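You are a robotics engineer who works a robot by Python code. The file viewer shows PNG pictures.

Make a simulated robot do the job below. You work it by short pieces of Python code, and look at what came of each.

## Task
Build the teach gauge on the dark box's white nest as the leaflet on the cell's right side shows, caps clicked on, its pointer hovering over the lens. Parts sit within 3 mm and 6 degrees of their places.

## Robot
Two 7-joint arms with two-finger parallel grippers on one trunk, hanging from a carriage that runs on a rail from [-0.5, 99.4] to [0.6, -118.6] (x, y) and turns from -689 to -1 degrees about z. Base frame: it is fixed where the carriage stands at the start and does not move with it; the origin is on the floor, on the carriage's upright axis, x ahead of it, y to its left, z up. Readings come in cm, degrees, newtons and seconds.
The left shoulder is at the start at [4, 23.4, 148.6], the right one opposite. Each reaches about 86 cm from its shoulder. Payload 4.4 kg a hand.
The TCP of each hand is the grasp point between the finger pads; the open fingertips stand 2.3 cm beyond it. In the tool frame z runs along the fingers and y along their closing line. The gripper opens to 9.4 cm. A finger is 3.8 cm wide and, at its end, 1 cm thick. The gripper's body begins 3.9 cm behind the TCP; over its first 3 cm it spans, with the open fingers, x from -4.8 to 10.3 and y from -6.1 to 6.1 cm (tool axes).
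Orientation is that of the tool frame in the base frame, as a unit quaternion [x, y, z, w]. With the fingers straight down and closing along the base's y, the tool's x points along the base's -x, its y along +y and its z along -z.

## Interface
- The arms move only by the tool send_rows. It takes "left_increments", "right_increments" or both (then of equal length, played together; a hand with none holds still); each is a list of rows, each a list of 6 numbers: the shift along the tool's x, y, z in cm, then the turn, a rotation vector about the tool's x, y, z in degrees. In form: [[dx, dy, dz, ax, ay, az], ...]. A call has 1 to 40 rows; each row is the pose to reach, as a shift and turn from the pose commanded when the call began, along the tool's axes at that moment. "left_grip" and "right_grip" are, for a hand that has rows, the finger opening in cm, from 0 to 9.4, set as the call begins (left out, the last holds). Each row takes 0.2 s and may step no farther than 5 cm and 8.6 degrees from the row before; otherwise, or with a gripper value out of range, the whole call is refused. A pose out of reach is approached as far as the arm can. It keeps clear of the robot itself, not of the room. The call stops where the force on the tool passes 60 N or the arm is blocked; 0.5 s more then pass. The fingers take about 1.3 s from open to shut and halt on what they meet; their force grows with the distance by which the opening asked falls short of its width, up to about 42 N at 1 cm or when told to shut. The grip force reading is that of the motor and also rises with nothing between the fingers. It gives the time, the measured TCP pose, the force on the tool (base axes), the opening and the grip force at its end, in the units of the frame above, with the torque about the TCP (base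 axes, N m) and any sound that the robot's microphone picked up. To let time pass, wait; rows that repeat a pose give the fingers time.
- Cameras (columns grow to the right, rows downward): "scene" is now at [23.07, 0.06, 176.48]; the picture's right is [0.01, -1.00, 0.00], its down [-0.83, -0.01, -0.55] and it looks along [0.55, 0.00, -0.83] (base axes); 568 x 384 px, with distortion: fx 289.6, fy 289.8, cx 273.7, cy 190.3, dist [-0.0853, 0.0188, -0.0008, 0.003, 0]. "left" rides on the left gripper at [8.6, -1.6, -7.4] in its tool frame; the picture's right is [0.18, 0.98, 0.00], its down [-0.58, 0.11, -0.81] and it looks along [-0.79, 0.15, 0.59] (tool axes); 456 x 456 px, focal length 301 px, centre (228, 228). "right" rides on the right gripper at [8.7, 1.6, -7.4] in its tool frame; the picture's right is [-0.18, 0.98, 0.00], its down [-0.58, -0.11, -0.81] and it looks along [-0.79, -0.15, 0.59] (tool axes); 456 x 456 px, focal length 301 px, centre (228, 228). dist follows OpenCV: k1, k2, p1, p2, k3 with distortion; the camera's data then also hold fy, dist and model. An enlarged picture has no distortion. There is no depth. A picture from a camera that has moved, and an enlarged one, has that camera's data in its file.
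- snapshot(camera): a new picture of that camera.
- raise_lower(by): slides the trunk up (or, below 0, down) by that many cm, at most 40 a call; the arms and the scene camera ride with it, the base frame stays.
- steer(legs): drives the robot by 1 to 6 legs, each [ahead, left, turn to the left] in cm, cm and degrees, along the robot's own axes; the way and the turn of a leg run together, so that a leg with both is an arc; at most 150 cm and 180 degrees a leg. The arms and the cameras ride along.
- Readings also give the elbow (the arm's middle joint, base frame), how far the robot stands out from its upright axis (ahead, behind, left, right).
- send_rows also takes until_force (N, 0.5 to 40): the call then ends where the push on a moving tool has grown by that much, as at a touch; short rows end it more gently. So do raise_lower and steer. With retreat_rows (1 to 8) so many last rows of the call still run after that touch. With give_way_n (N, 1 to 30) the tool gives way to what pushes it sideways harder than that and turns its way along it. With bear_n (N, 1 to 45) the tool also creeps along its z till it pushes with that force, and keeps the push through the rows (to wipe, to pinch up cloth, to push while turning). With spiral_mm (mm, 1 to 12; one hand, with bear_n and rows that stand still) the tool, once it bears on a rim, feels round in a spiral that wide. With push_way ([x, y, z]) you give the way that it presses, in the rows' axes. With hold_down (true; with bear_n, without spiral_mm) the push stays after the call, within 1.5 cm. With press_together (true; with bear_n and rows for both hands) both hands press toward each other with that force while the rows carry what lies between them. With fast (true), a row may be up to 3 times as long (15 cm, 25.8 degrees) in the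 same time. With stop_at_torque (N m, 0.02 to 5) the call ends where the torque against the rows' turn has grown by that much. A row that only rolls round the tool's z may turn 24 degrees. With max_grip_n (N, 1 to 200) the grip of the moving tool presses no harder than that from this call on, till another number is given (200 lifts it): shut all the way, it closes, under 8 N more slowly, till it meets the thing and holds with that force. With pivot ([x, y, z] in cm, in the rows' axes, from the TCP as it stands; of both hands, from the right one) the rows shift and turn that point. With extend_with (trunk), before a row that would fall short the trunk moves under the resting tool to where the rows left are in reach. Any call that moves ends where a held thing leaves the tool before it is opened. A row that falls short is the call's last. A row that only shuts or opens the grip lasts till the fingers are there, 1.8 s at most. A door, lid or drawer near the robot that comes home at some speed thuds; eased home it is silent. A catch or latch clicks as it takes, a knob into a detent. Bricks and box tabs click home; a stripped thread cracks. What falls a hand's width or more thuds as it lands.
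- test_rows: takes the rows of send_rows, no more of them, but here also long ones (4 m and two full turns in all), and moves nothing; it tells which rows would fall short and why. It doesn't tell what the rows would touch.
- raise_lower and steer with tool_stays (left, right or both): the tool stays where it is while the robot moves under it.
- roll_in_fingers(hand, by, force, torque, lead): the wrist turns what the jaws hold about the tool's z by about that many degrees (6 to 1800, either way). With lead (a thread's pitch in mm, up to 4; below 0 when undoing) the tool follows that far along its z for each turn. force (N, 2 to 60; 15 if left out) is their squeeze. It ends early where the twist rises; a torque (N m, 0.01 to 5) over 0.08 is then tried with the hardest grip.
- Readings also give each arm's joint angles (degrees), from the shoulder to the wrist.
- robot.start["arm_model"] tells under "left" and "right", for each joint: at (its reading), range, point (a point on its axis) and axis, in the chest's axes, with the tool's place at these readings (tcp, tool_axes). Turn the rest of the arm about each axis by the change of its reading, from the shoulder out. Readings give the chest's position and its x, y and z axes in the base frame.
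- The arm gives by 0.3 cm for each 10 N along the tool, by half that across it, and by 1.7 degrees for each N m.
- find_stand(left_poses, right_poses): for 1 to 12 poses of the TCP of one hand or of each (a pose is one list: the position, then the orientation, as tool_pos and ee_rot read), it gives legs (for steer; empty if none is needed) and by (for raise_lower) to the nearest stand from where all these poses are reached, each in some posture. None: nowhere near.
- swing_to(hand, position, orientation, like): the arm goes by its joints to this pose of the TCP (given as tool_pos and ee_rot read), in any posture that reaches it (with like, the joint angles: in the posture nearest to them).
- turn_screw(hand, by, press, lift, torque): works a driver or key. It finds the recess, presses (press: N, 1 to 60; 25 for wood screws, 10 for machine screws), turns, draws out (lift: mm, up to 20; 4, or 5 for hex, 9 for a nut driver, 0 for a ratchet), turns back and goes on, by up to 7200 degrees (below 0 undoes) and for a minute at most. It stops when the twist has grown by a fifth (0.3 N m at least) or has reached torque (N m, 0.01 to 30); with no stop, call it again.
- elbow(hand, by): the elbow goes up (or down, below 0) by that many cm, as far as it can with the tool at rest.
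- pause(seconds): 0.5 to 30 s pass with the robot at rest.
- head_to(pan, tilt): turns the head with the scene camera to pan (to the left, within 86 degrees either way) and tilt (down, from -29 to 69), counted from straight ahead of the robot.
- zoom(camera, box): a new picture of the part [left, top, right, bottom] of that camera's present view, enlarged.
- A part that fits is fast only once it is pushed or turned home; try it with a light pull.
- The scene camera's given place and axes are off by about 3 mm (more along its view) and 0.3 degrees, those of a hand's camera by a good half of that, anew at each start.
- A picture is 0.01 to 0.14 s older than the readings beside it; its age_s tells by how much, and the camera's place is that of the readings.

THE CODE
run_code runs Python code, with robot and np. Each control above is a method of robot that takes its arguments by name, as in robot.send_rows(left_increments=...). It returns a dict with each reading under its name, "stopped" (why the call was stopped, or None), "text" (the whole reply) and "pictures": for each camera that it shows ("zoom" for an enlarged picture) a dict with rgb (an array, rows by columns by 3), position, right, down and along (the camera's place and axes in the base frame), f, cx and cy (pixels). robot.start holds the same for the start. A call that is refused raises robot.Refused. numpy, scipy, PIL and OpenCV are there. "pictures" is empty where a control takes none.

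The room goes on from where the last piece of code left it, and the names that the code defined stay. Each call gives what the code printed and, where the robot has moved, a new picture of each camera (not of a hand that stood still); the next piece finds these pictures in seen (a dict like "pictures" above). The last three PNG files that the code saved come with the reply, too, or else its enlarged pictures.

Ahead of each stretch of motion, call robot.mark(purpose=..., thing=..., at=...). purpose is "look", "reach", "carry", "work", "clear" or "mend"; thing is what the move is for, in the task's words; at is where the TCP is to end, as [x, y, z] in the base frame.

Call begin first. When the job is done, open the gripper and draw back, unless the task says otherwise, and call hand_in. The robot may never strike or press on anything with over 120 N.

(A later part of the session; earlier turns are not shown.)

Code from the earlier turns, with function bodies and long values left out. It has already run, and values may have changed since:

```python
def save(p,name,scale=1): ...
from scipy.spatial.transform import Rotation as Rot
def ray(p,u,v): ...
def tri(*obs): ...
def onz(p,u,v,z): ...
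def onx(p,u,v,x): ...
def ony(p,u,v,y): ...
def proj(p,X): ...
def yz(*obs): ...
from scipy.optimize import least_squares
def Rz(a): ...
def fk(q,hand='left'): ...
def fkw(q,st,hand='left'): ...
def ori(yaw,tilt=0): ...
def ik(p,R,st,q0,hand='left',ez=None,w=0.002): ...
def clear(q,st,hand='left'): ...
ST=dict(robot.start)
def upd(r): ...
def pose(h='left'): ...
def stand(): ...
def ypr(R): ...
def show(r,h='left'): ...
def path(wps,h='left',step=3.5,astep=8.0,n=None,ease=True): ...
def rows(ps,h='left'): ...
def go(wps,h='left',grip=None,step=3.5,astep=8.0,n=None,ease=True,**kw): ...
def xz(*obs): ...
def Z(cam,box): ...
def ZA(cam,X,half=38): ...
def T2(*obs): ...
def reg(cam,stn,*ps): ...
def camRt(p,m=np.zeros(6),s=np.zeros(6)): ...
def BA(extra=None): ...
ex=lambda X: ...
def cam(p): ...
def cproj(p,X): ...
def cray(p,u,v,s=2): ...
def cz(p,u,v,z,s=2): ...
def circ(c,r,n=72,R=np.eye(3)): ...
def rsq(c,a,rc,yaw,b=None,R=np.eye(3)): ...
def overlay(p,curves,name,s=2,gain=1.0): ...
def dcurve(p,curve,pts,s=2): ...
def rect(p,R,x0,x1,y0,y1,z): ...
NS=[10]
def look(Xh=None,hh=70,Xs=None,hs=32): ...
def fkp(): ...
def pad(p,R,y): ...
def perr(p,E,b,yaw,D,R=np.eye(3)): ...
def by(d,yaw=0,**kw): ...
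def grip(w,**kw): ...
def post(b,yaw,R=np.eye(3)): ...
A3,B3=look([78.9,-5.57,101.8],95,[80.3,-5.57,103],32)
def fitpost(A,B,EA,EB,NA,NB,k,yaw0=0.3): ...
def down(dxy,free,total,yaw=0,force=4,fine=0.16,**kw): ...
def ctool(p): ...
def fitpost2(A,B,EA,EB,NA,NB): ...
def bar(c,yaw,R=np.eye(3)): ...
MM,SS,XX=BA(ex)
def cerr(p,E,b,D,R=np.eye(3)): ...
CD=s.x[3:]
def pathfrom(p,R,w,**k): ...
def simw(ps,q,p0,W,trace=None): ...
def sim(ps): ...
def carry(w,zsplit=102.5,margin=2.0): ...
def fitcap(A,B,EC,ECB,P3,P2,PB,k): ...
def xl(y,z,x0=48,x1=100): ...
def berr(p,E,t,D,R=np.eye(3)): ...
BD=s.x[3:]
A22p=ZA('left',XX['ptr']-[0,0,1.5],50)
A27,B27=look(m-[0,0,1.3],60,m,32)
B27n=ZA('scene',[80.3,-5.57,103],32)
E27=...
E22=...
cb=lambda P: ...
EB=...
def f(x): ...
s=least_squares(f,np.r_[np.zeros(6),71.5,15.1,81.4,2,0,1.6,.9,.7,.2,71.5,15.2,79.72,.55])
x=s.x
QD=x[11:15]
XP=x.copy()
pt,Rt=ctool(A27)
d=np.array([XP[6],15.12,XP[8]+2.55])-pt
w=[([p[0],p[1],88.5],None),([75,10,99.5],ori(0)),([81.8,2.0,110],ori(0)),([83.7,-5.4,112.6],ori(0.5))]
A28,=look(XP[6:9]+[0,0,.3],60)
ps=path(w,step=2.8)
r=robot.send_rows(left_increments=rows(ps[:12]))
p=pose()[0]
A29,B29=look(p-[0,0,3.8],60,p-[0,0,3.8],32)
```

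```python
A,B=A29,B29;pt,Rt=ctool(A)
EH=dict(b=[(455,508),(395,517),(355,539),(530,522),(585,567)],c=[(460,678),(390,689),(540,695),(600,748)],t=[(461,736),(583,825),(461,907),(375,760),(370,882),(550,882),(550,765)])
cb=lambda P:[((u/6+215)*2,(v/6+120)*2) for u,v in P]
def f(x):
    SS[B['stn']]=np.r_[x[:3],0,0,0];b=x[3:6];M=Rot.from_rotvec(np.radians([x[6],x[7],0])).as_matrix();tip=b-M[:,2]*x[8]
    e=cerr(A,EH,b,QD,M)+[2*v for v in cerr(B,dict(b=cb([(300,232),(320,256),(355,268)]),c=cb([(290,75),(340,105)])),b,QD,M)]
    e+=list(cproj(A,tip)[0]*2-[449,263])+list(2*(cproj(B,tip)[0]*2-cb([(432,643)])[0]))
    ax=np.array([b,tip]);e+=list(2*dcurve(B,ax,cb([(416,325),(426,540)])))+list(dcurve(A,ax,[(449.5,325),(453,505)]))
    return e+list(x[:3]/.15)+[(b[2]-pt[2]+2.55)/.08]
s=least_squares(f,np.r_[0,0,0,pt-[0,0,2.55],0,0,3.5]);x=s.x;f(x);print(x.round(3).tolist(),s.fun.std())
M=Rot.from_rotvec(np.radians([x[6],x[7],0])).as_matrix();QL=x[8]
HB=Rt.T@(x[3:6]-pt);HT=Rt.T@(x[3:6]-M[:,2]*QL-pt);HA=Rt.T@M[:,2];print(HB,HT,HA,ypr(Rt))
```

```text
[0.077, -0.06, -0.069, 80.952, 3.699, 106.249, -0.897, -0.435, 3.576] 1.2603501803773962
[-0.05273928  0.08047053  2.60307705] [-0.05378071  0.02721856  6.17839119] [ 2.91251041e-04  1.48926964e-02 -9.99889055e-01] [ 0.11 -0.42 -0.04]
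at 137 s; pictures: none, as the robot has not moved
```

```python
Rn=M.T@pose()[1];print(ypr(Rn))
tg=np.array([83.68,-5.33,105.65+0.7])-Rn@HT;print(tg)
w=[([82.5,-0.2,111.4],Rn),(tg,Rn)]
print(robot.test_rows(left_increments=rows(path(w,step=2.4)))['text']);sim(path(w,step=2.4))
r=go(w,step=2.4)
A30,B30=look([83.5,-5.35,106.6],65,[80.3,-5.57,103],32)
overlay(A30,[],'z1.png',gain=1.4);save({'rgb':255*(B30['rgb'][10:160,250:400]/255.)**(1/1.4)},'z2.png',6)
```

```text
[ 0.11 -0.03  0.9 ]
[ 83.62373199  -5.45410262 112.52718248]
every row is in reach
pred q [  -6.6  106.4   19.    37.2   89.6 -110.2    5. ] el [ 52.9  -6.2 117.7] worst (2.5, 'bar', 'el')
t 138.6 stopped None | pos [ 83.52  -5.25 112.74] ypr [ 0.11 -0.12  0.57] F [0.5, 0.9, -0.4] M [-0.04, -0.03, -0.01] w 1.56 gf 42.1
  q [-2.8, 110.8, 0.9, 37.9, 104.0, -104.9, 4.6] el [52.29, -5.68, 119.84] stand [0.18, -33.99, 106.52, -54.3] [(0.5, 'bar', 'el'), (12.2, 'leaf1', 'sh')]
  > left joints allow a turn about the tool's z of: [170.0, -170.0]
at 139 s; pictures: scene, left, z1.png, z2.png
```

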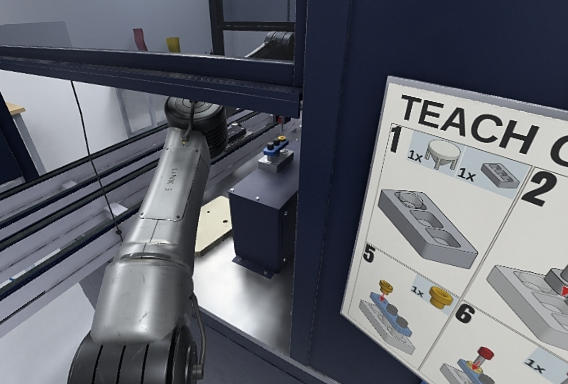

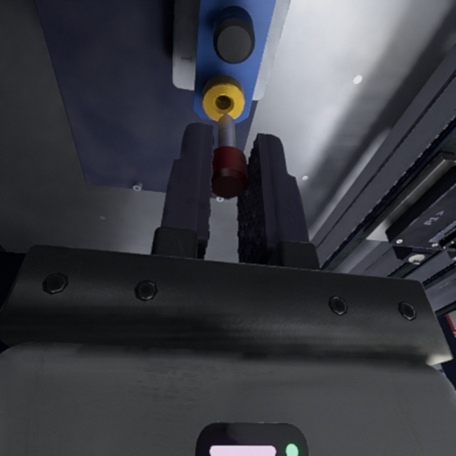

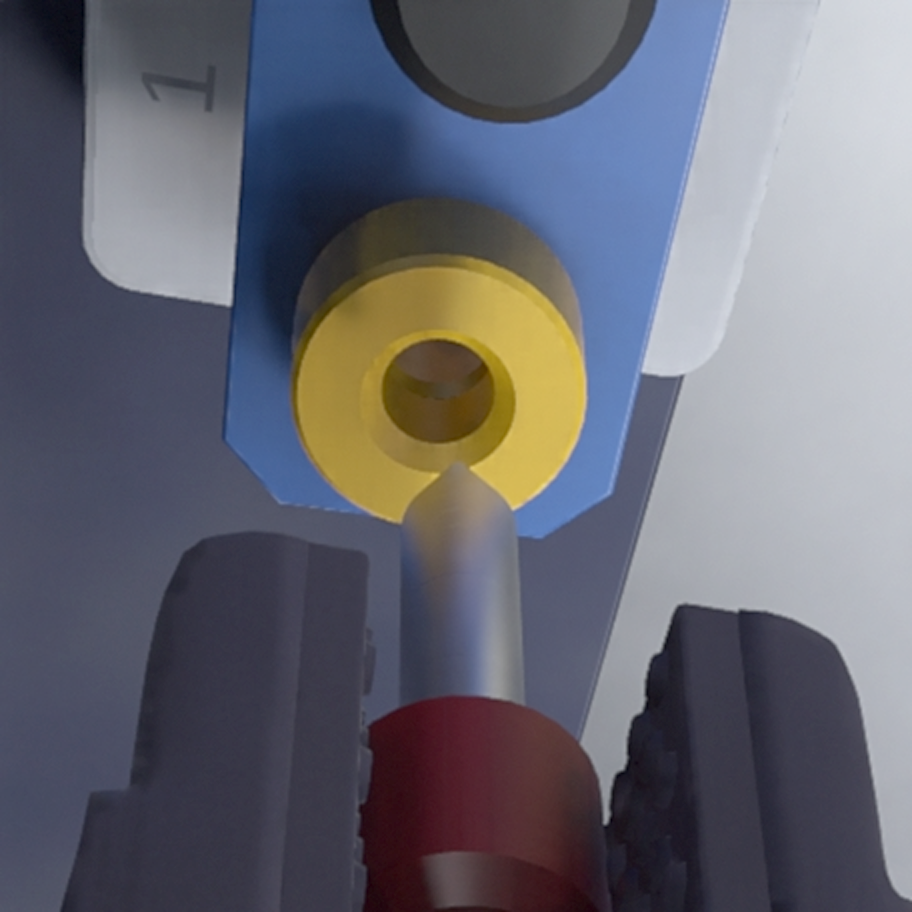

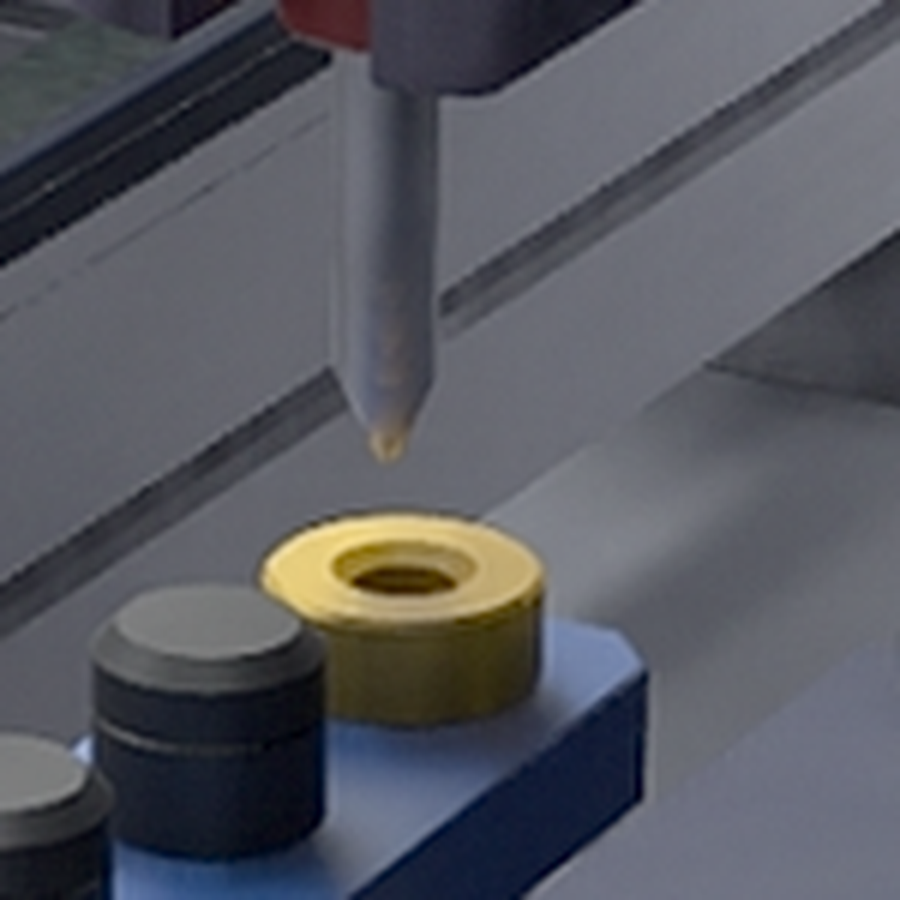

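```python
A,B=A30,B30;pt,Rt=ctool(A);tip=pt+Rt@HT
cb=lambda P:[((u/6+250)*2,(v/6+10)*2) for u,v in P]
E=dict(t=[(440,266),(298,400),(584,400),(340,488),(385,518),(545,483),(350,297),(535,303)],c=[(440,255),(292,390)],b=[(440,197),(360,220),(310,270),(520,220),(565,272)],i=[(361,402),(516,402),(439,330),(436,473)],j=[(382,390),(494,391),(438,339),(437,443)])
def f(x):
    SS[B['stn']]=np.r_[x[:3],0,0,0];t=x[3:6]
    return berr(A,E,t,BD)+list(2*(cproj(B,t)[0]*2-cb([(403,567)])[0]))+list(2*(cproj(B,tip)[0]*2-cb([(388,461)])[0]))+list(x[:3]/.15)
s=least_squares(f,np.r_[0,0,0,83.7,-5.3,105.7]);x=s.x;f(x);d=x[3:6]-tip;print(x.round(3).tolist(),s.fun.std(),cproj(A,tip)*2,d,Rt@HA)
zn=x[5]-BD[1]-3.376
eL=[cz(A,u,v,zn-.05) for u,v in [(85,3),(83,235)]];eR=[cz(A,u,v,zn-.05) for u,v in [(821,3),(720,342)]]
print('bush off the nest line',x[4]-np.mean([np.polyval(np.polyfit([e[0][0],e[1][0]],[e[0][1],e[1][1]],1),x[3]) for e in (eL,eR)]))
ZE=ZA('scene',np.array(ST['left_elbow'])+[0,0,4],50);reg('scene',NS[0],ZE);overlay(ZE,[],'z1.png',gain=1.5)
```

```text
[-0.03, -0.085, -0.111, 83.753, -5.336, 105.619] 1.1511170360073908 [[458.44190954 468.68519204]] [ 0.0802073  -0.12658775 -0.90325473] [-0.00394025  0.00373601  0.99998526]
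bush off the nest line 0.04647286805955453
at 139 s; pictures: z1.png
```

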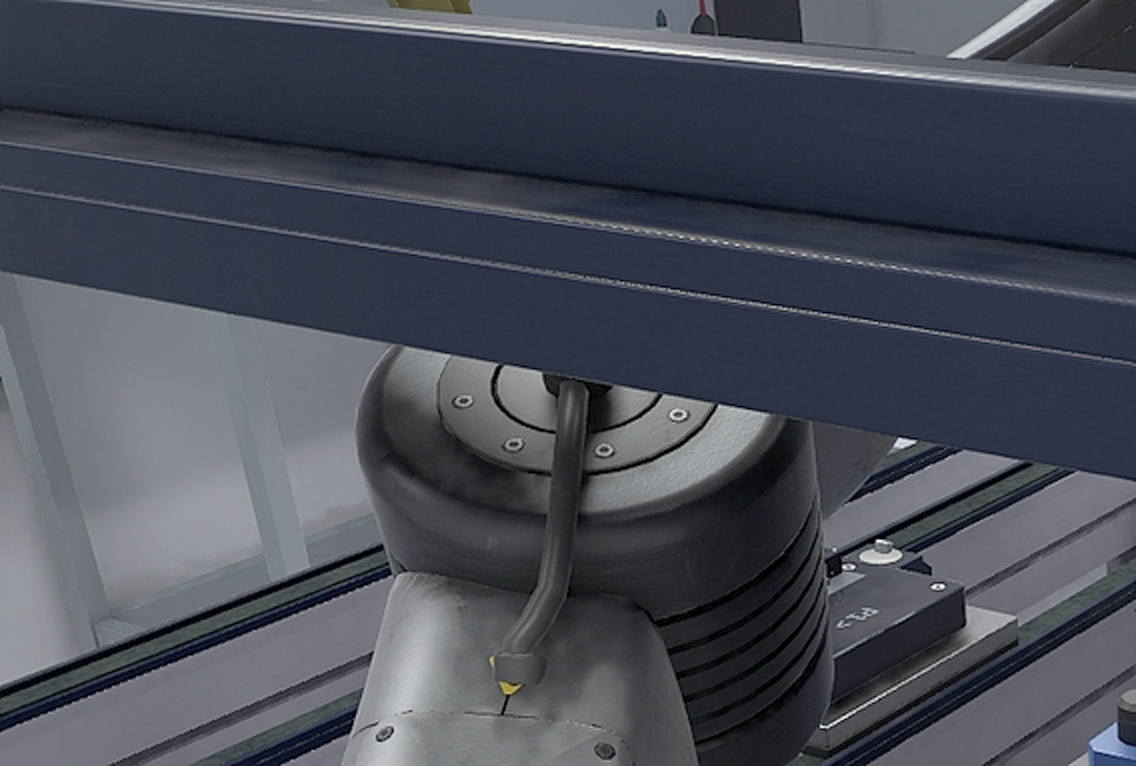

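```python
print(fkp())
r=down(d,1.1,0.903+QL+0.02,force=3,fine=0.2);print(fkp())
A31,B31=look([83.6,-5.35,106],65,[80.3,-5.57,103],32)
overlay(A31,[],'z1.png',gain=1.4);overlay(B31,[],'z2.png',gain=1.4)
```

```text
[ 83.58  -5.58 112.77]
t 143.0 stopped None | pos [ 83.61  -5.39 108.26] ypr [ 0.11 -0.12  0.57] F [1.0, -0.2, 1.6] M [-0.01, -0.03, -0.02] w 1.56 gf 42.7
  q [8.0, 105.6, -5.3, 45.7, 98.6, -102.8, 9.1] el [51.76, -3.61, 116.56] stand [0.18, -33.98, 106.52, -54.3] [(3.5, 'bar', 'el'), (12.3, 'leaf1', 'sh')]
  > left joints allow a turn about the tool's z of: [180.0, -160.0]
  moved [ 0.09 -0.14 -4.48]
[ 83.65  -5.67 108.25]
at 143 s; pictures: scene, left, z1.png, z2.png
```

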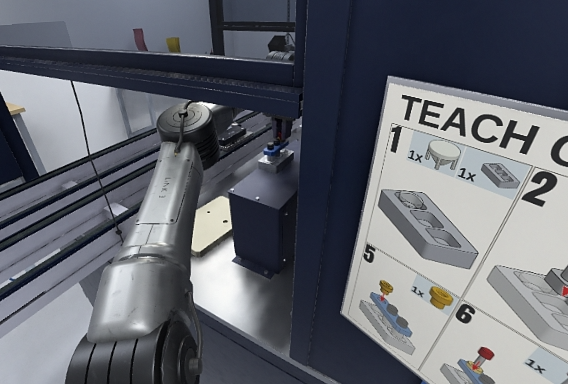

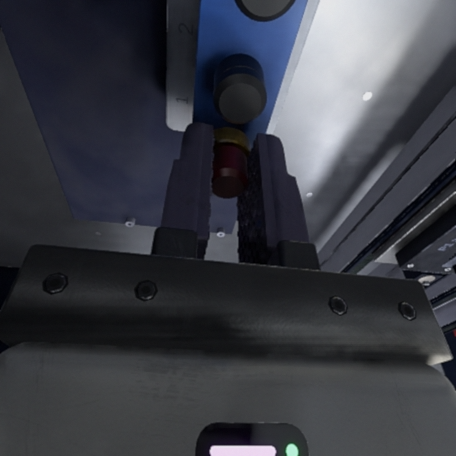

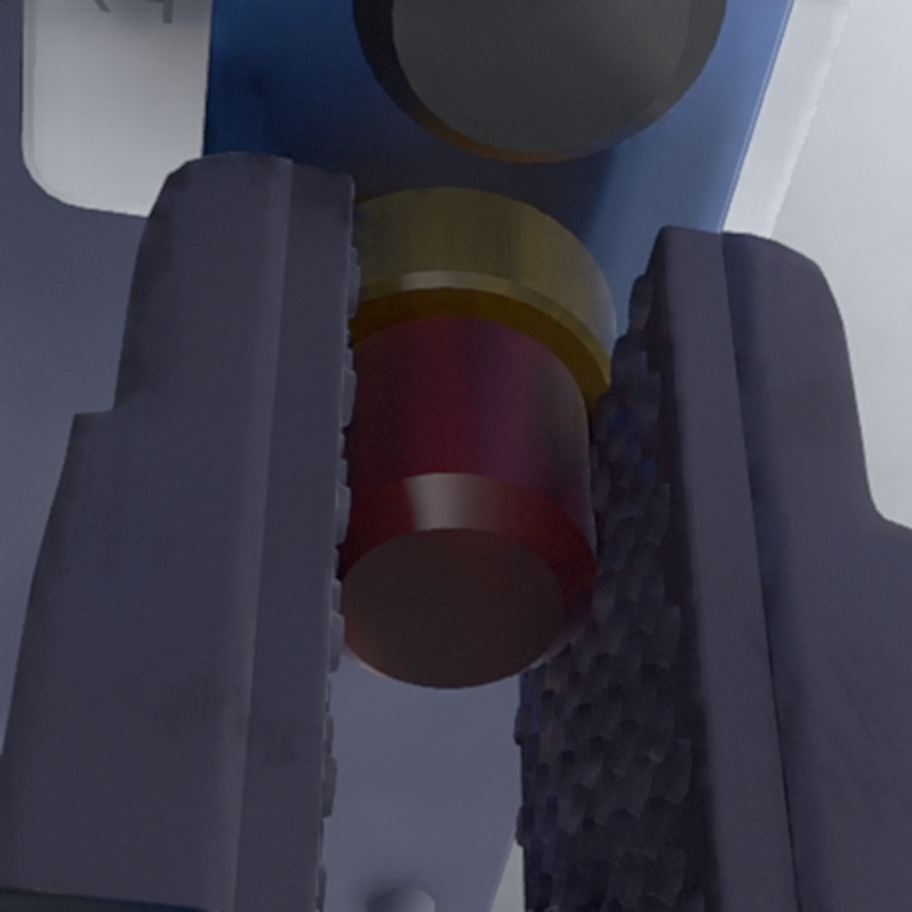

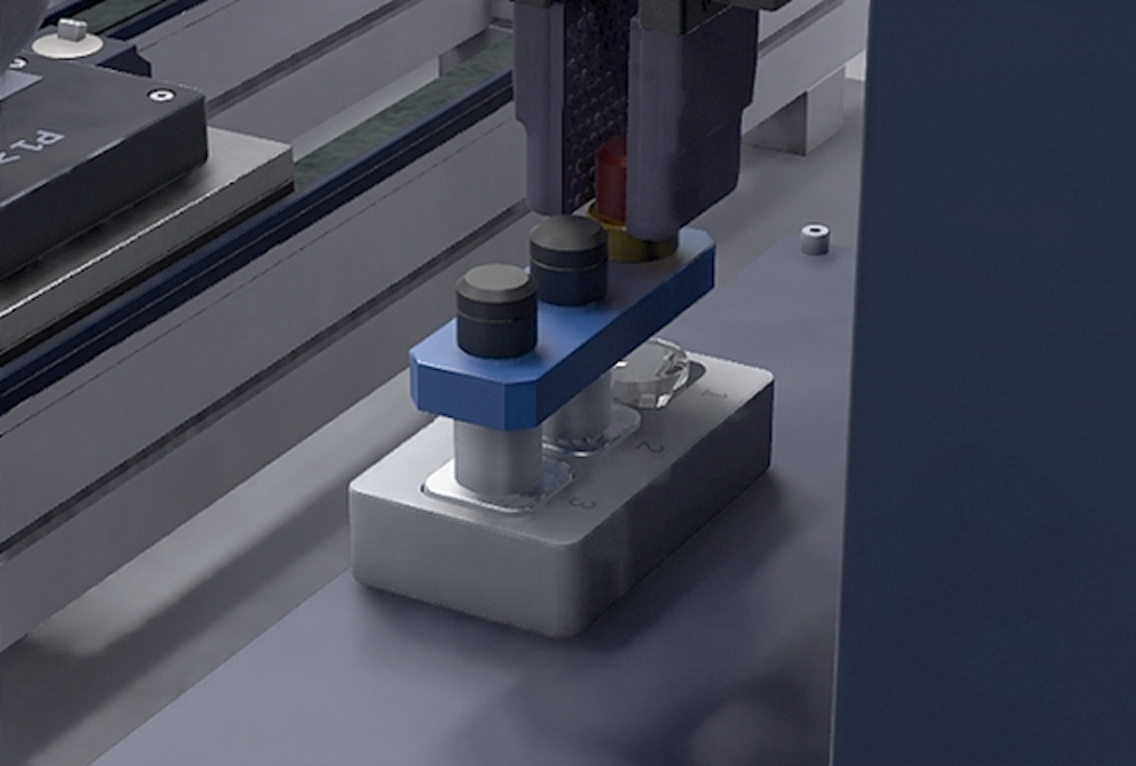

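```python
robot.mark(purpose='clear',thing='red pointer and finished gauge',at=[63,8,94])
r=grip(4.6)
p=pose()[0]
w=[([p[0],p[1],110.1],None),([p[0],-2.2,110.2],ori(0)),([82.2,3,107.8],ori(0)),([73,7.5,98.5],ori(0)),([63,8,94],ori(0))]
print(robot.test_rows(left_increments=rows(path(w,step=2.8)))['text']);sim(path(w,step=2.8))
print(np.array([p for p,_ in path(w,step=2.8)])[:5].round(2))
A32,=look([83.0,-5.35,106],95)
r=go(w,step=2.8)
B32,=look(None,0,[80.3,-5.57,103],32)
overlay(A32,[],'z1.png',gain=1.4);overlay(B32,[],'z2.png',gain=1.3)
im=np.hstack([B27n['rgb'][50:330,160:400],B32['rgb'][50:330,160:400]]);save({'rgb':255*(im/255.)**(1/1.4)},'z3.png',3)
```

```text
t 144.0 stopped None | pos [ 83.72  -5.39 108.12] ypr [ 0.11 -0.    0.8 ] F [-0.1, 0.5, 0.1] M [-0.03, -0.02, 0.01] w 4.65 gf 0.1
  q [7.7, 105.6, -5.2, 45.7, 98.6, -102.8, 9.0] el [51.54, -3.59, 116.39] stand [0.18, -33.99, 106.52, -54.3] [(3.6, 'bar', 'el'), (12.2, 'leaf1', 'sh')]
  > left_mean force: [0.3, -0.18, 0.84]
  > right_mean force: [-0.02, 0.14, 0.16]
  > left joints allow a turn about the tool's z of: [180.0, -160.0]
every row is in reach
pred q [ 74.9 135.8 -84.8  95.2 100.3 -83.6  13.6] el [ 30.7  12.3 113.2] worst (2.7, 'bar', 'el')
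[[ 83.72  -5.39 109.35]
 [ 83.72  -5.05 110.14]
 [ 83.71  -1.86 110.19]
 [ 83.17   0.87 109.29]
 [ 82.22   2.98 107.82]]
t 147.4 stopped None | pos [62.86  7.95 93.84] ypr [-0.34 -0.   -0.11] F [-0.3, 0.2, -0.6] M [0.0, -0.01, 0.03] w 4.65 gf 0.0
  q [69.1, 136.1, -85.3, 95.0, 104.2, -79.0, 12.0] el [31.07, 11.9, 115.66] stand [0.15, -33.98, 106.52, -54.3] [(6.7, 'cable', 'fa'), (8.7, 'bar', 'fa')]
  > left joints allow a turn about the tool's z of: [180.0, -190.0]
at 147 s; pictures: scene, left, z1.png, z2.png, z3.png
```

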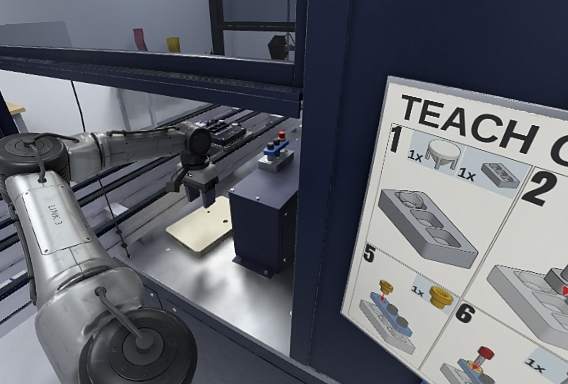

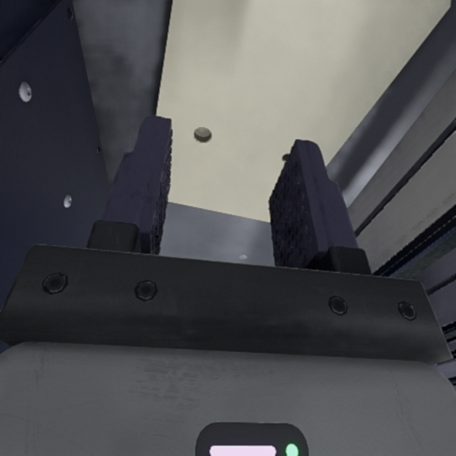

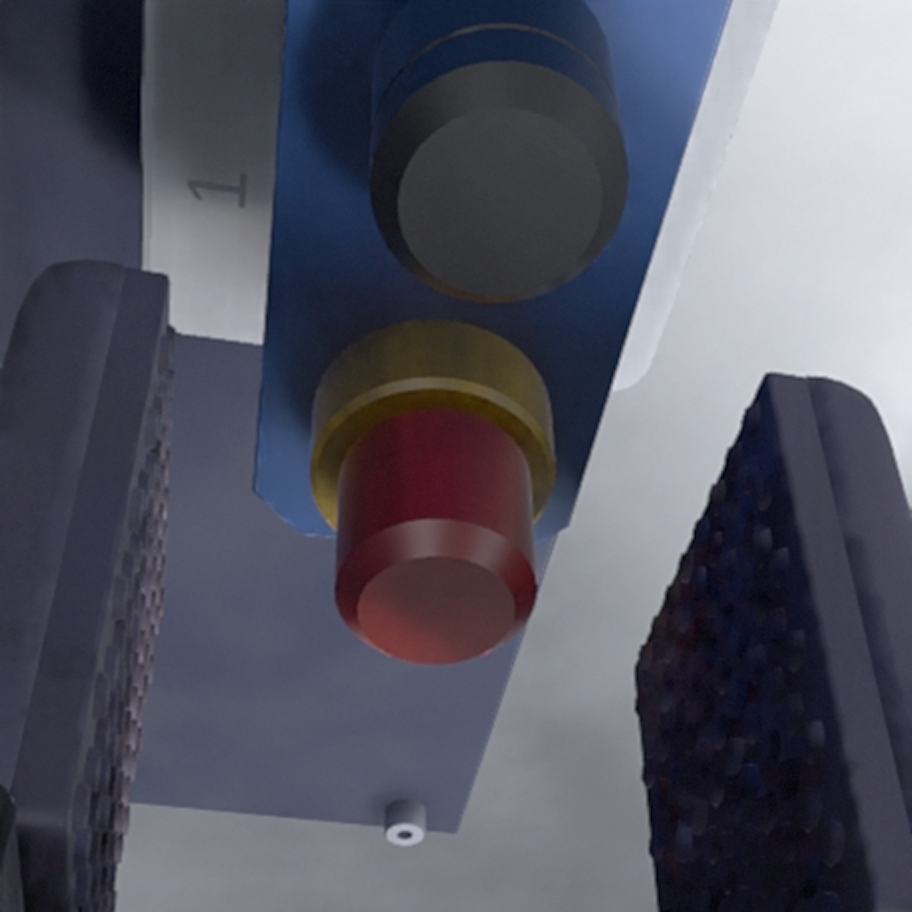

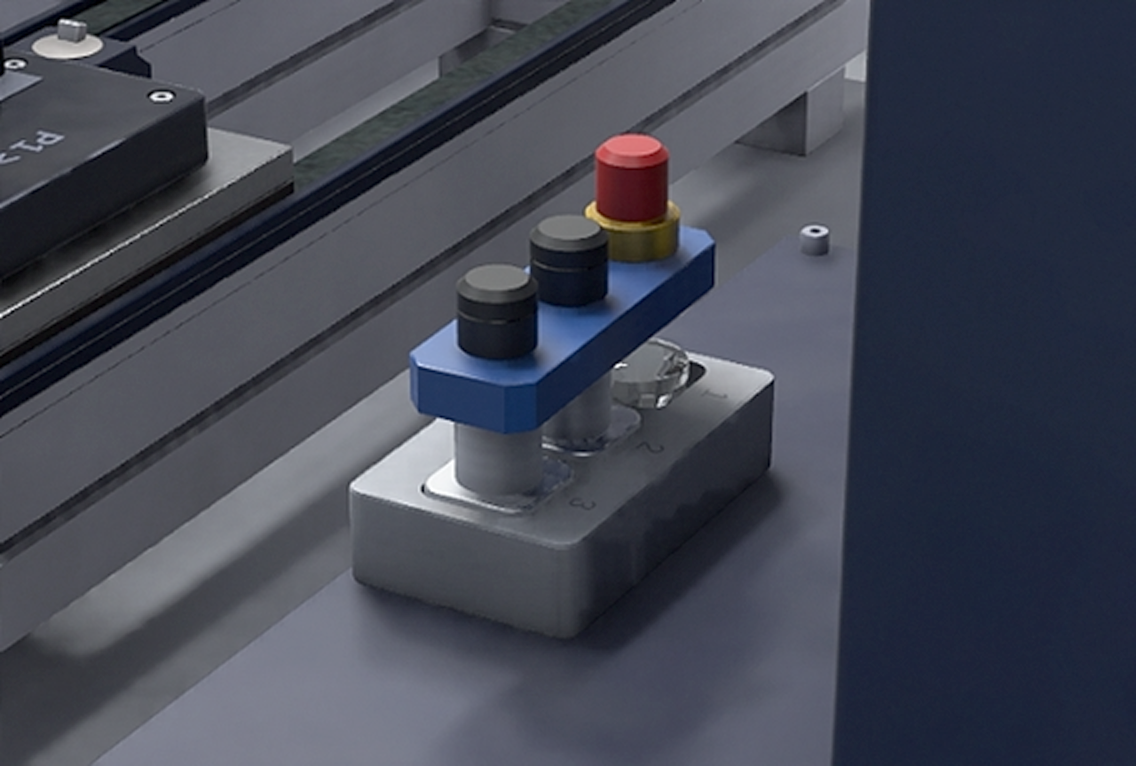

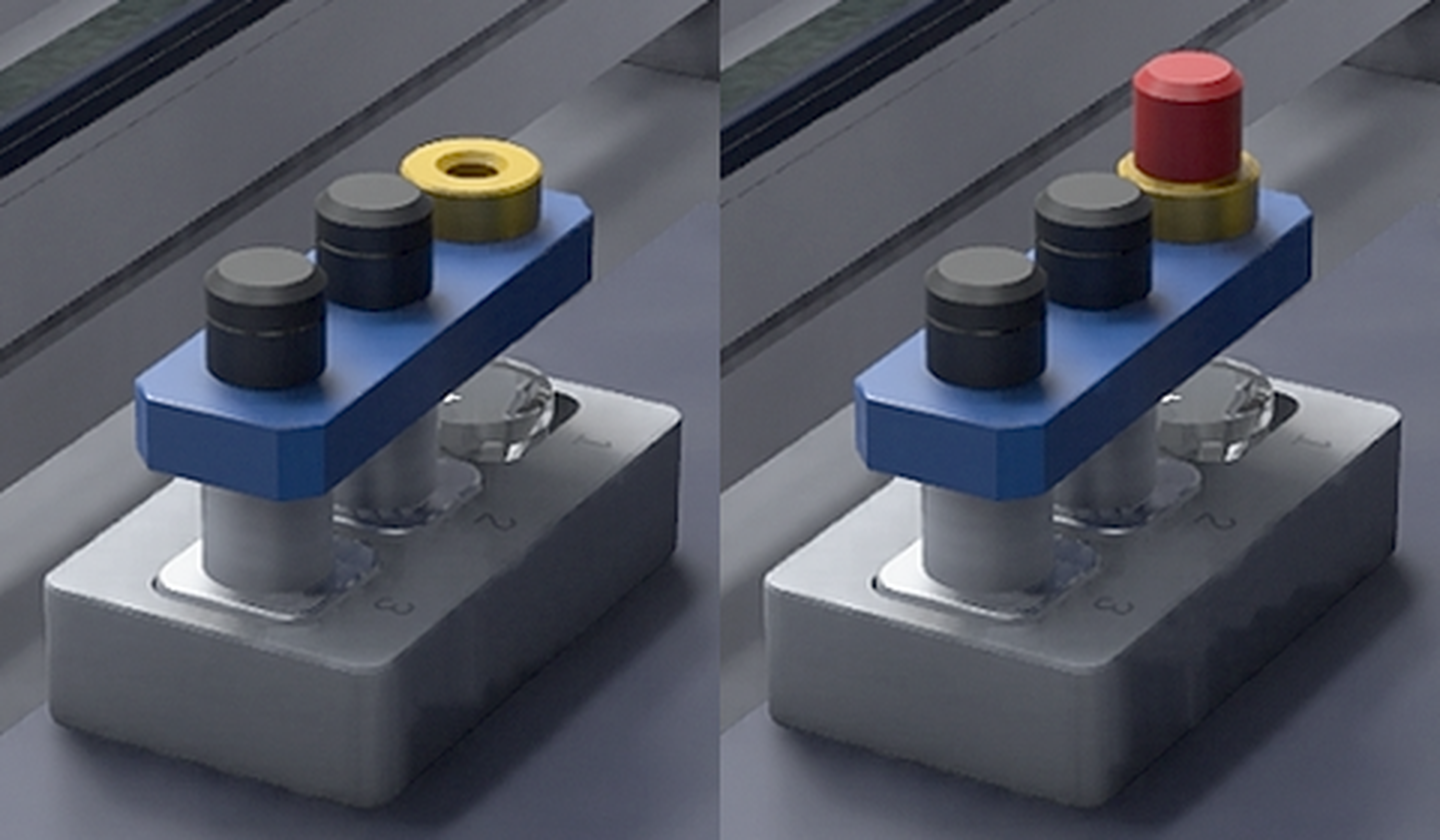

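```python
Bq=dict(B3);Bq['stn']='none'
NBq={3:[(421,492),(440,468),(480,449),(520,454),(560,462),(575,475),(555,499),(518,518),(470,511),(435,503)],2:[(496,435),(515,414),(550,397),(590,402),(630,410),(644,421),(625,443),(590,461),(545,454),(510,446)]}
s=least_squares(lambda x:np.concatenate([dcurve(Bq,rsq(np.r_[x,101.4]+Rz(.33)@[(2-j)*3.255,0,0],2.914,.645,.33),v) for j,v in NBq.items()]),[80.3,-5.5])
pk=lambda j,z:np.r_[s.x,101.4]+Rz(.33)@[(2-j)*3.255,0,z]
zt=3.376;Rc,tc=cam(Bq)
for n,X,uv in [('cap near',pk(3,zt+CD[0]),(497,277)),('cap middle',pk(2,zt+CD[0]),(569,227)),('pointer top',pk(1,zt+BD[1]+QD[0]),(633,145))]:
    e=(np.array(uv)-cproj(Bq,X)[0]*2)/2/Bq['f']*((X-tc)@Rc[:,2]);print(n,'off (right, down) mm',(e*10).round(1))
lz=least_squares(lambda x:dcurve(Bq,circ(pk(1,x[0]),x[1]),[(584,366),(691,360),(638,338),(640,386)]),[.5,1.25]).x
print('lens top over nest',lz.round(2),'tip over nest',round(zt+BD[1]-QL,2))
pt,Rt=ctool(A32);ztop=(pt+Rt@HB)[2]+QD[0];zn=ztop-QD[0]-BD[1]-zt
eL=[cz(A32,u,v,zn-.05) for u,v in [(143,3),(141,262)]];eR=[cz(A32,u,v,zn-.05) for u,v in [(780,3),(650,370)]]
for n,h in [('pointer',cz(A32,436,610,ztop)),('middle cap',cz(A32,500,201,zn+zt+CD[0]))]:
    print(n,'off the nest line, mm',round(10*(h[1]-np.mean([np.polyval(np.polyfit([e[0][0],e[1][0]],[e[0][1],e[1][1]],1),h[0]) for e in (eL,eR)])),1))
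Bq['rgb']=B32['rgb']
overlay(Bq,bar(pk(2,zt),.33)[:2]+[circ(pk(3,zt+CD[0]),.7),circ(pk(2,zt+CD[0]),.7),circ(pk(1,zt+BD[1]),1.1),circ(pk(1,zt+BD[1]+QD[0]),.66),circ(pk(1,lz[0]),lz[1])],'z1.png',gain=1.3)
```

```text
cap near off (right, down) mm [ 0. -1.]
cap middle off (right, down) mm [-0.4 -0.9]
pointer top off (right, down) mm [-1.7 -1. ]
lens top over nest [0.39 1.31] tip over nest 0.67
pointer off the nest line, mm 0.8
middle cap off the nest line, mm -0.2
at 147 s; pictures: z1.png
```

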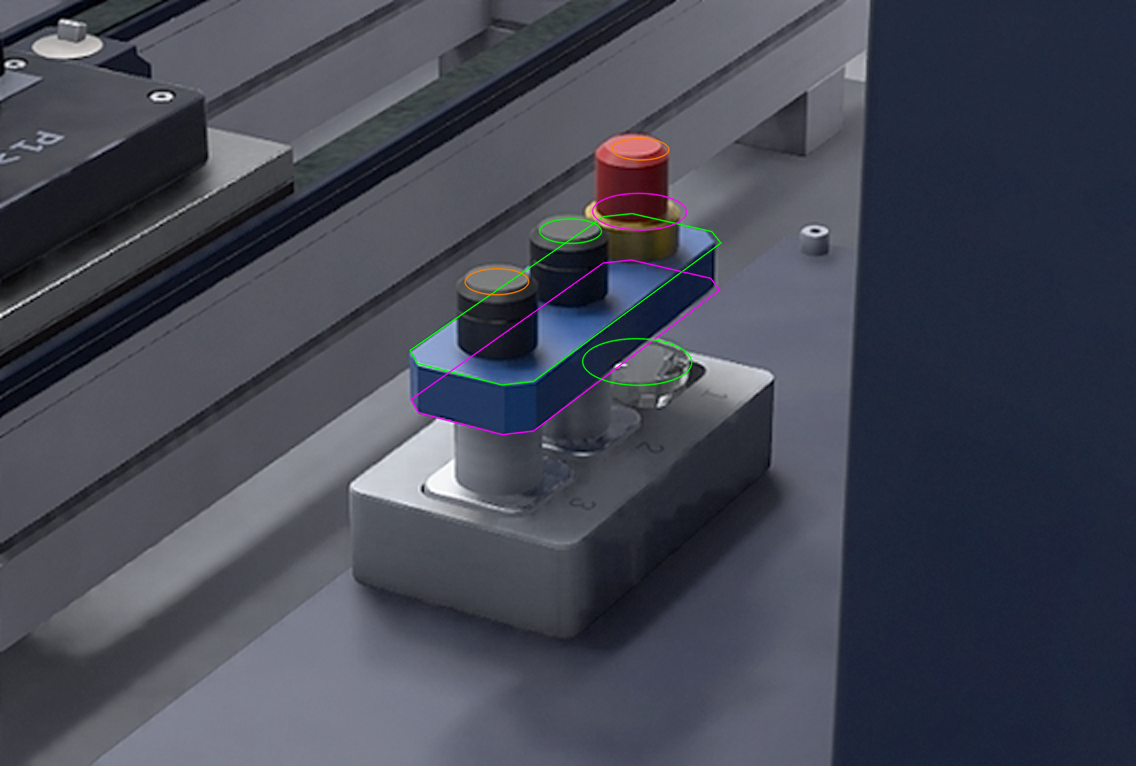

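Request:
hand_in()

```text
Handed in.
```

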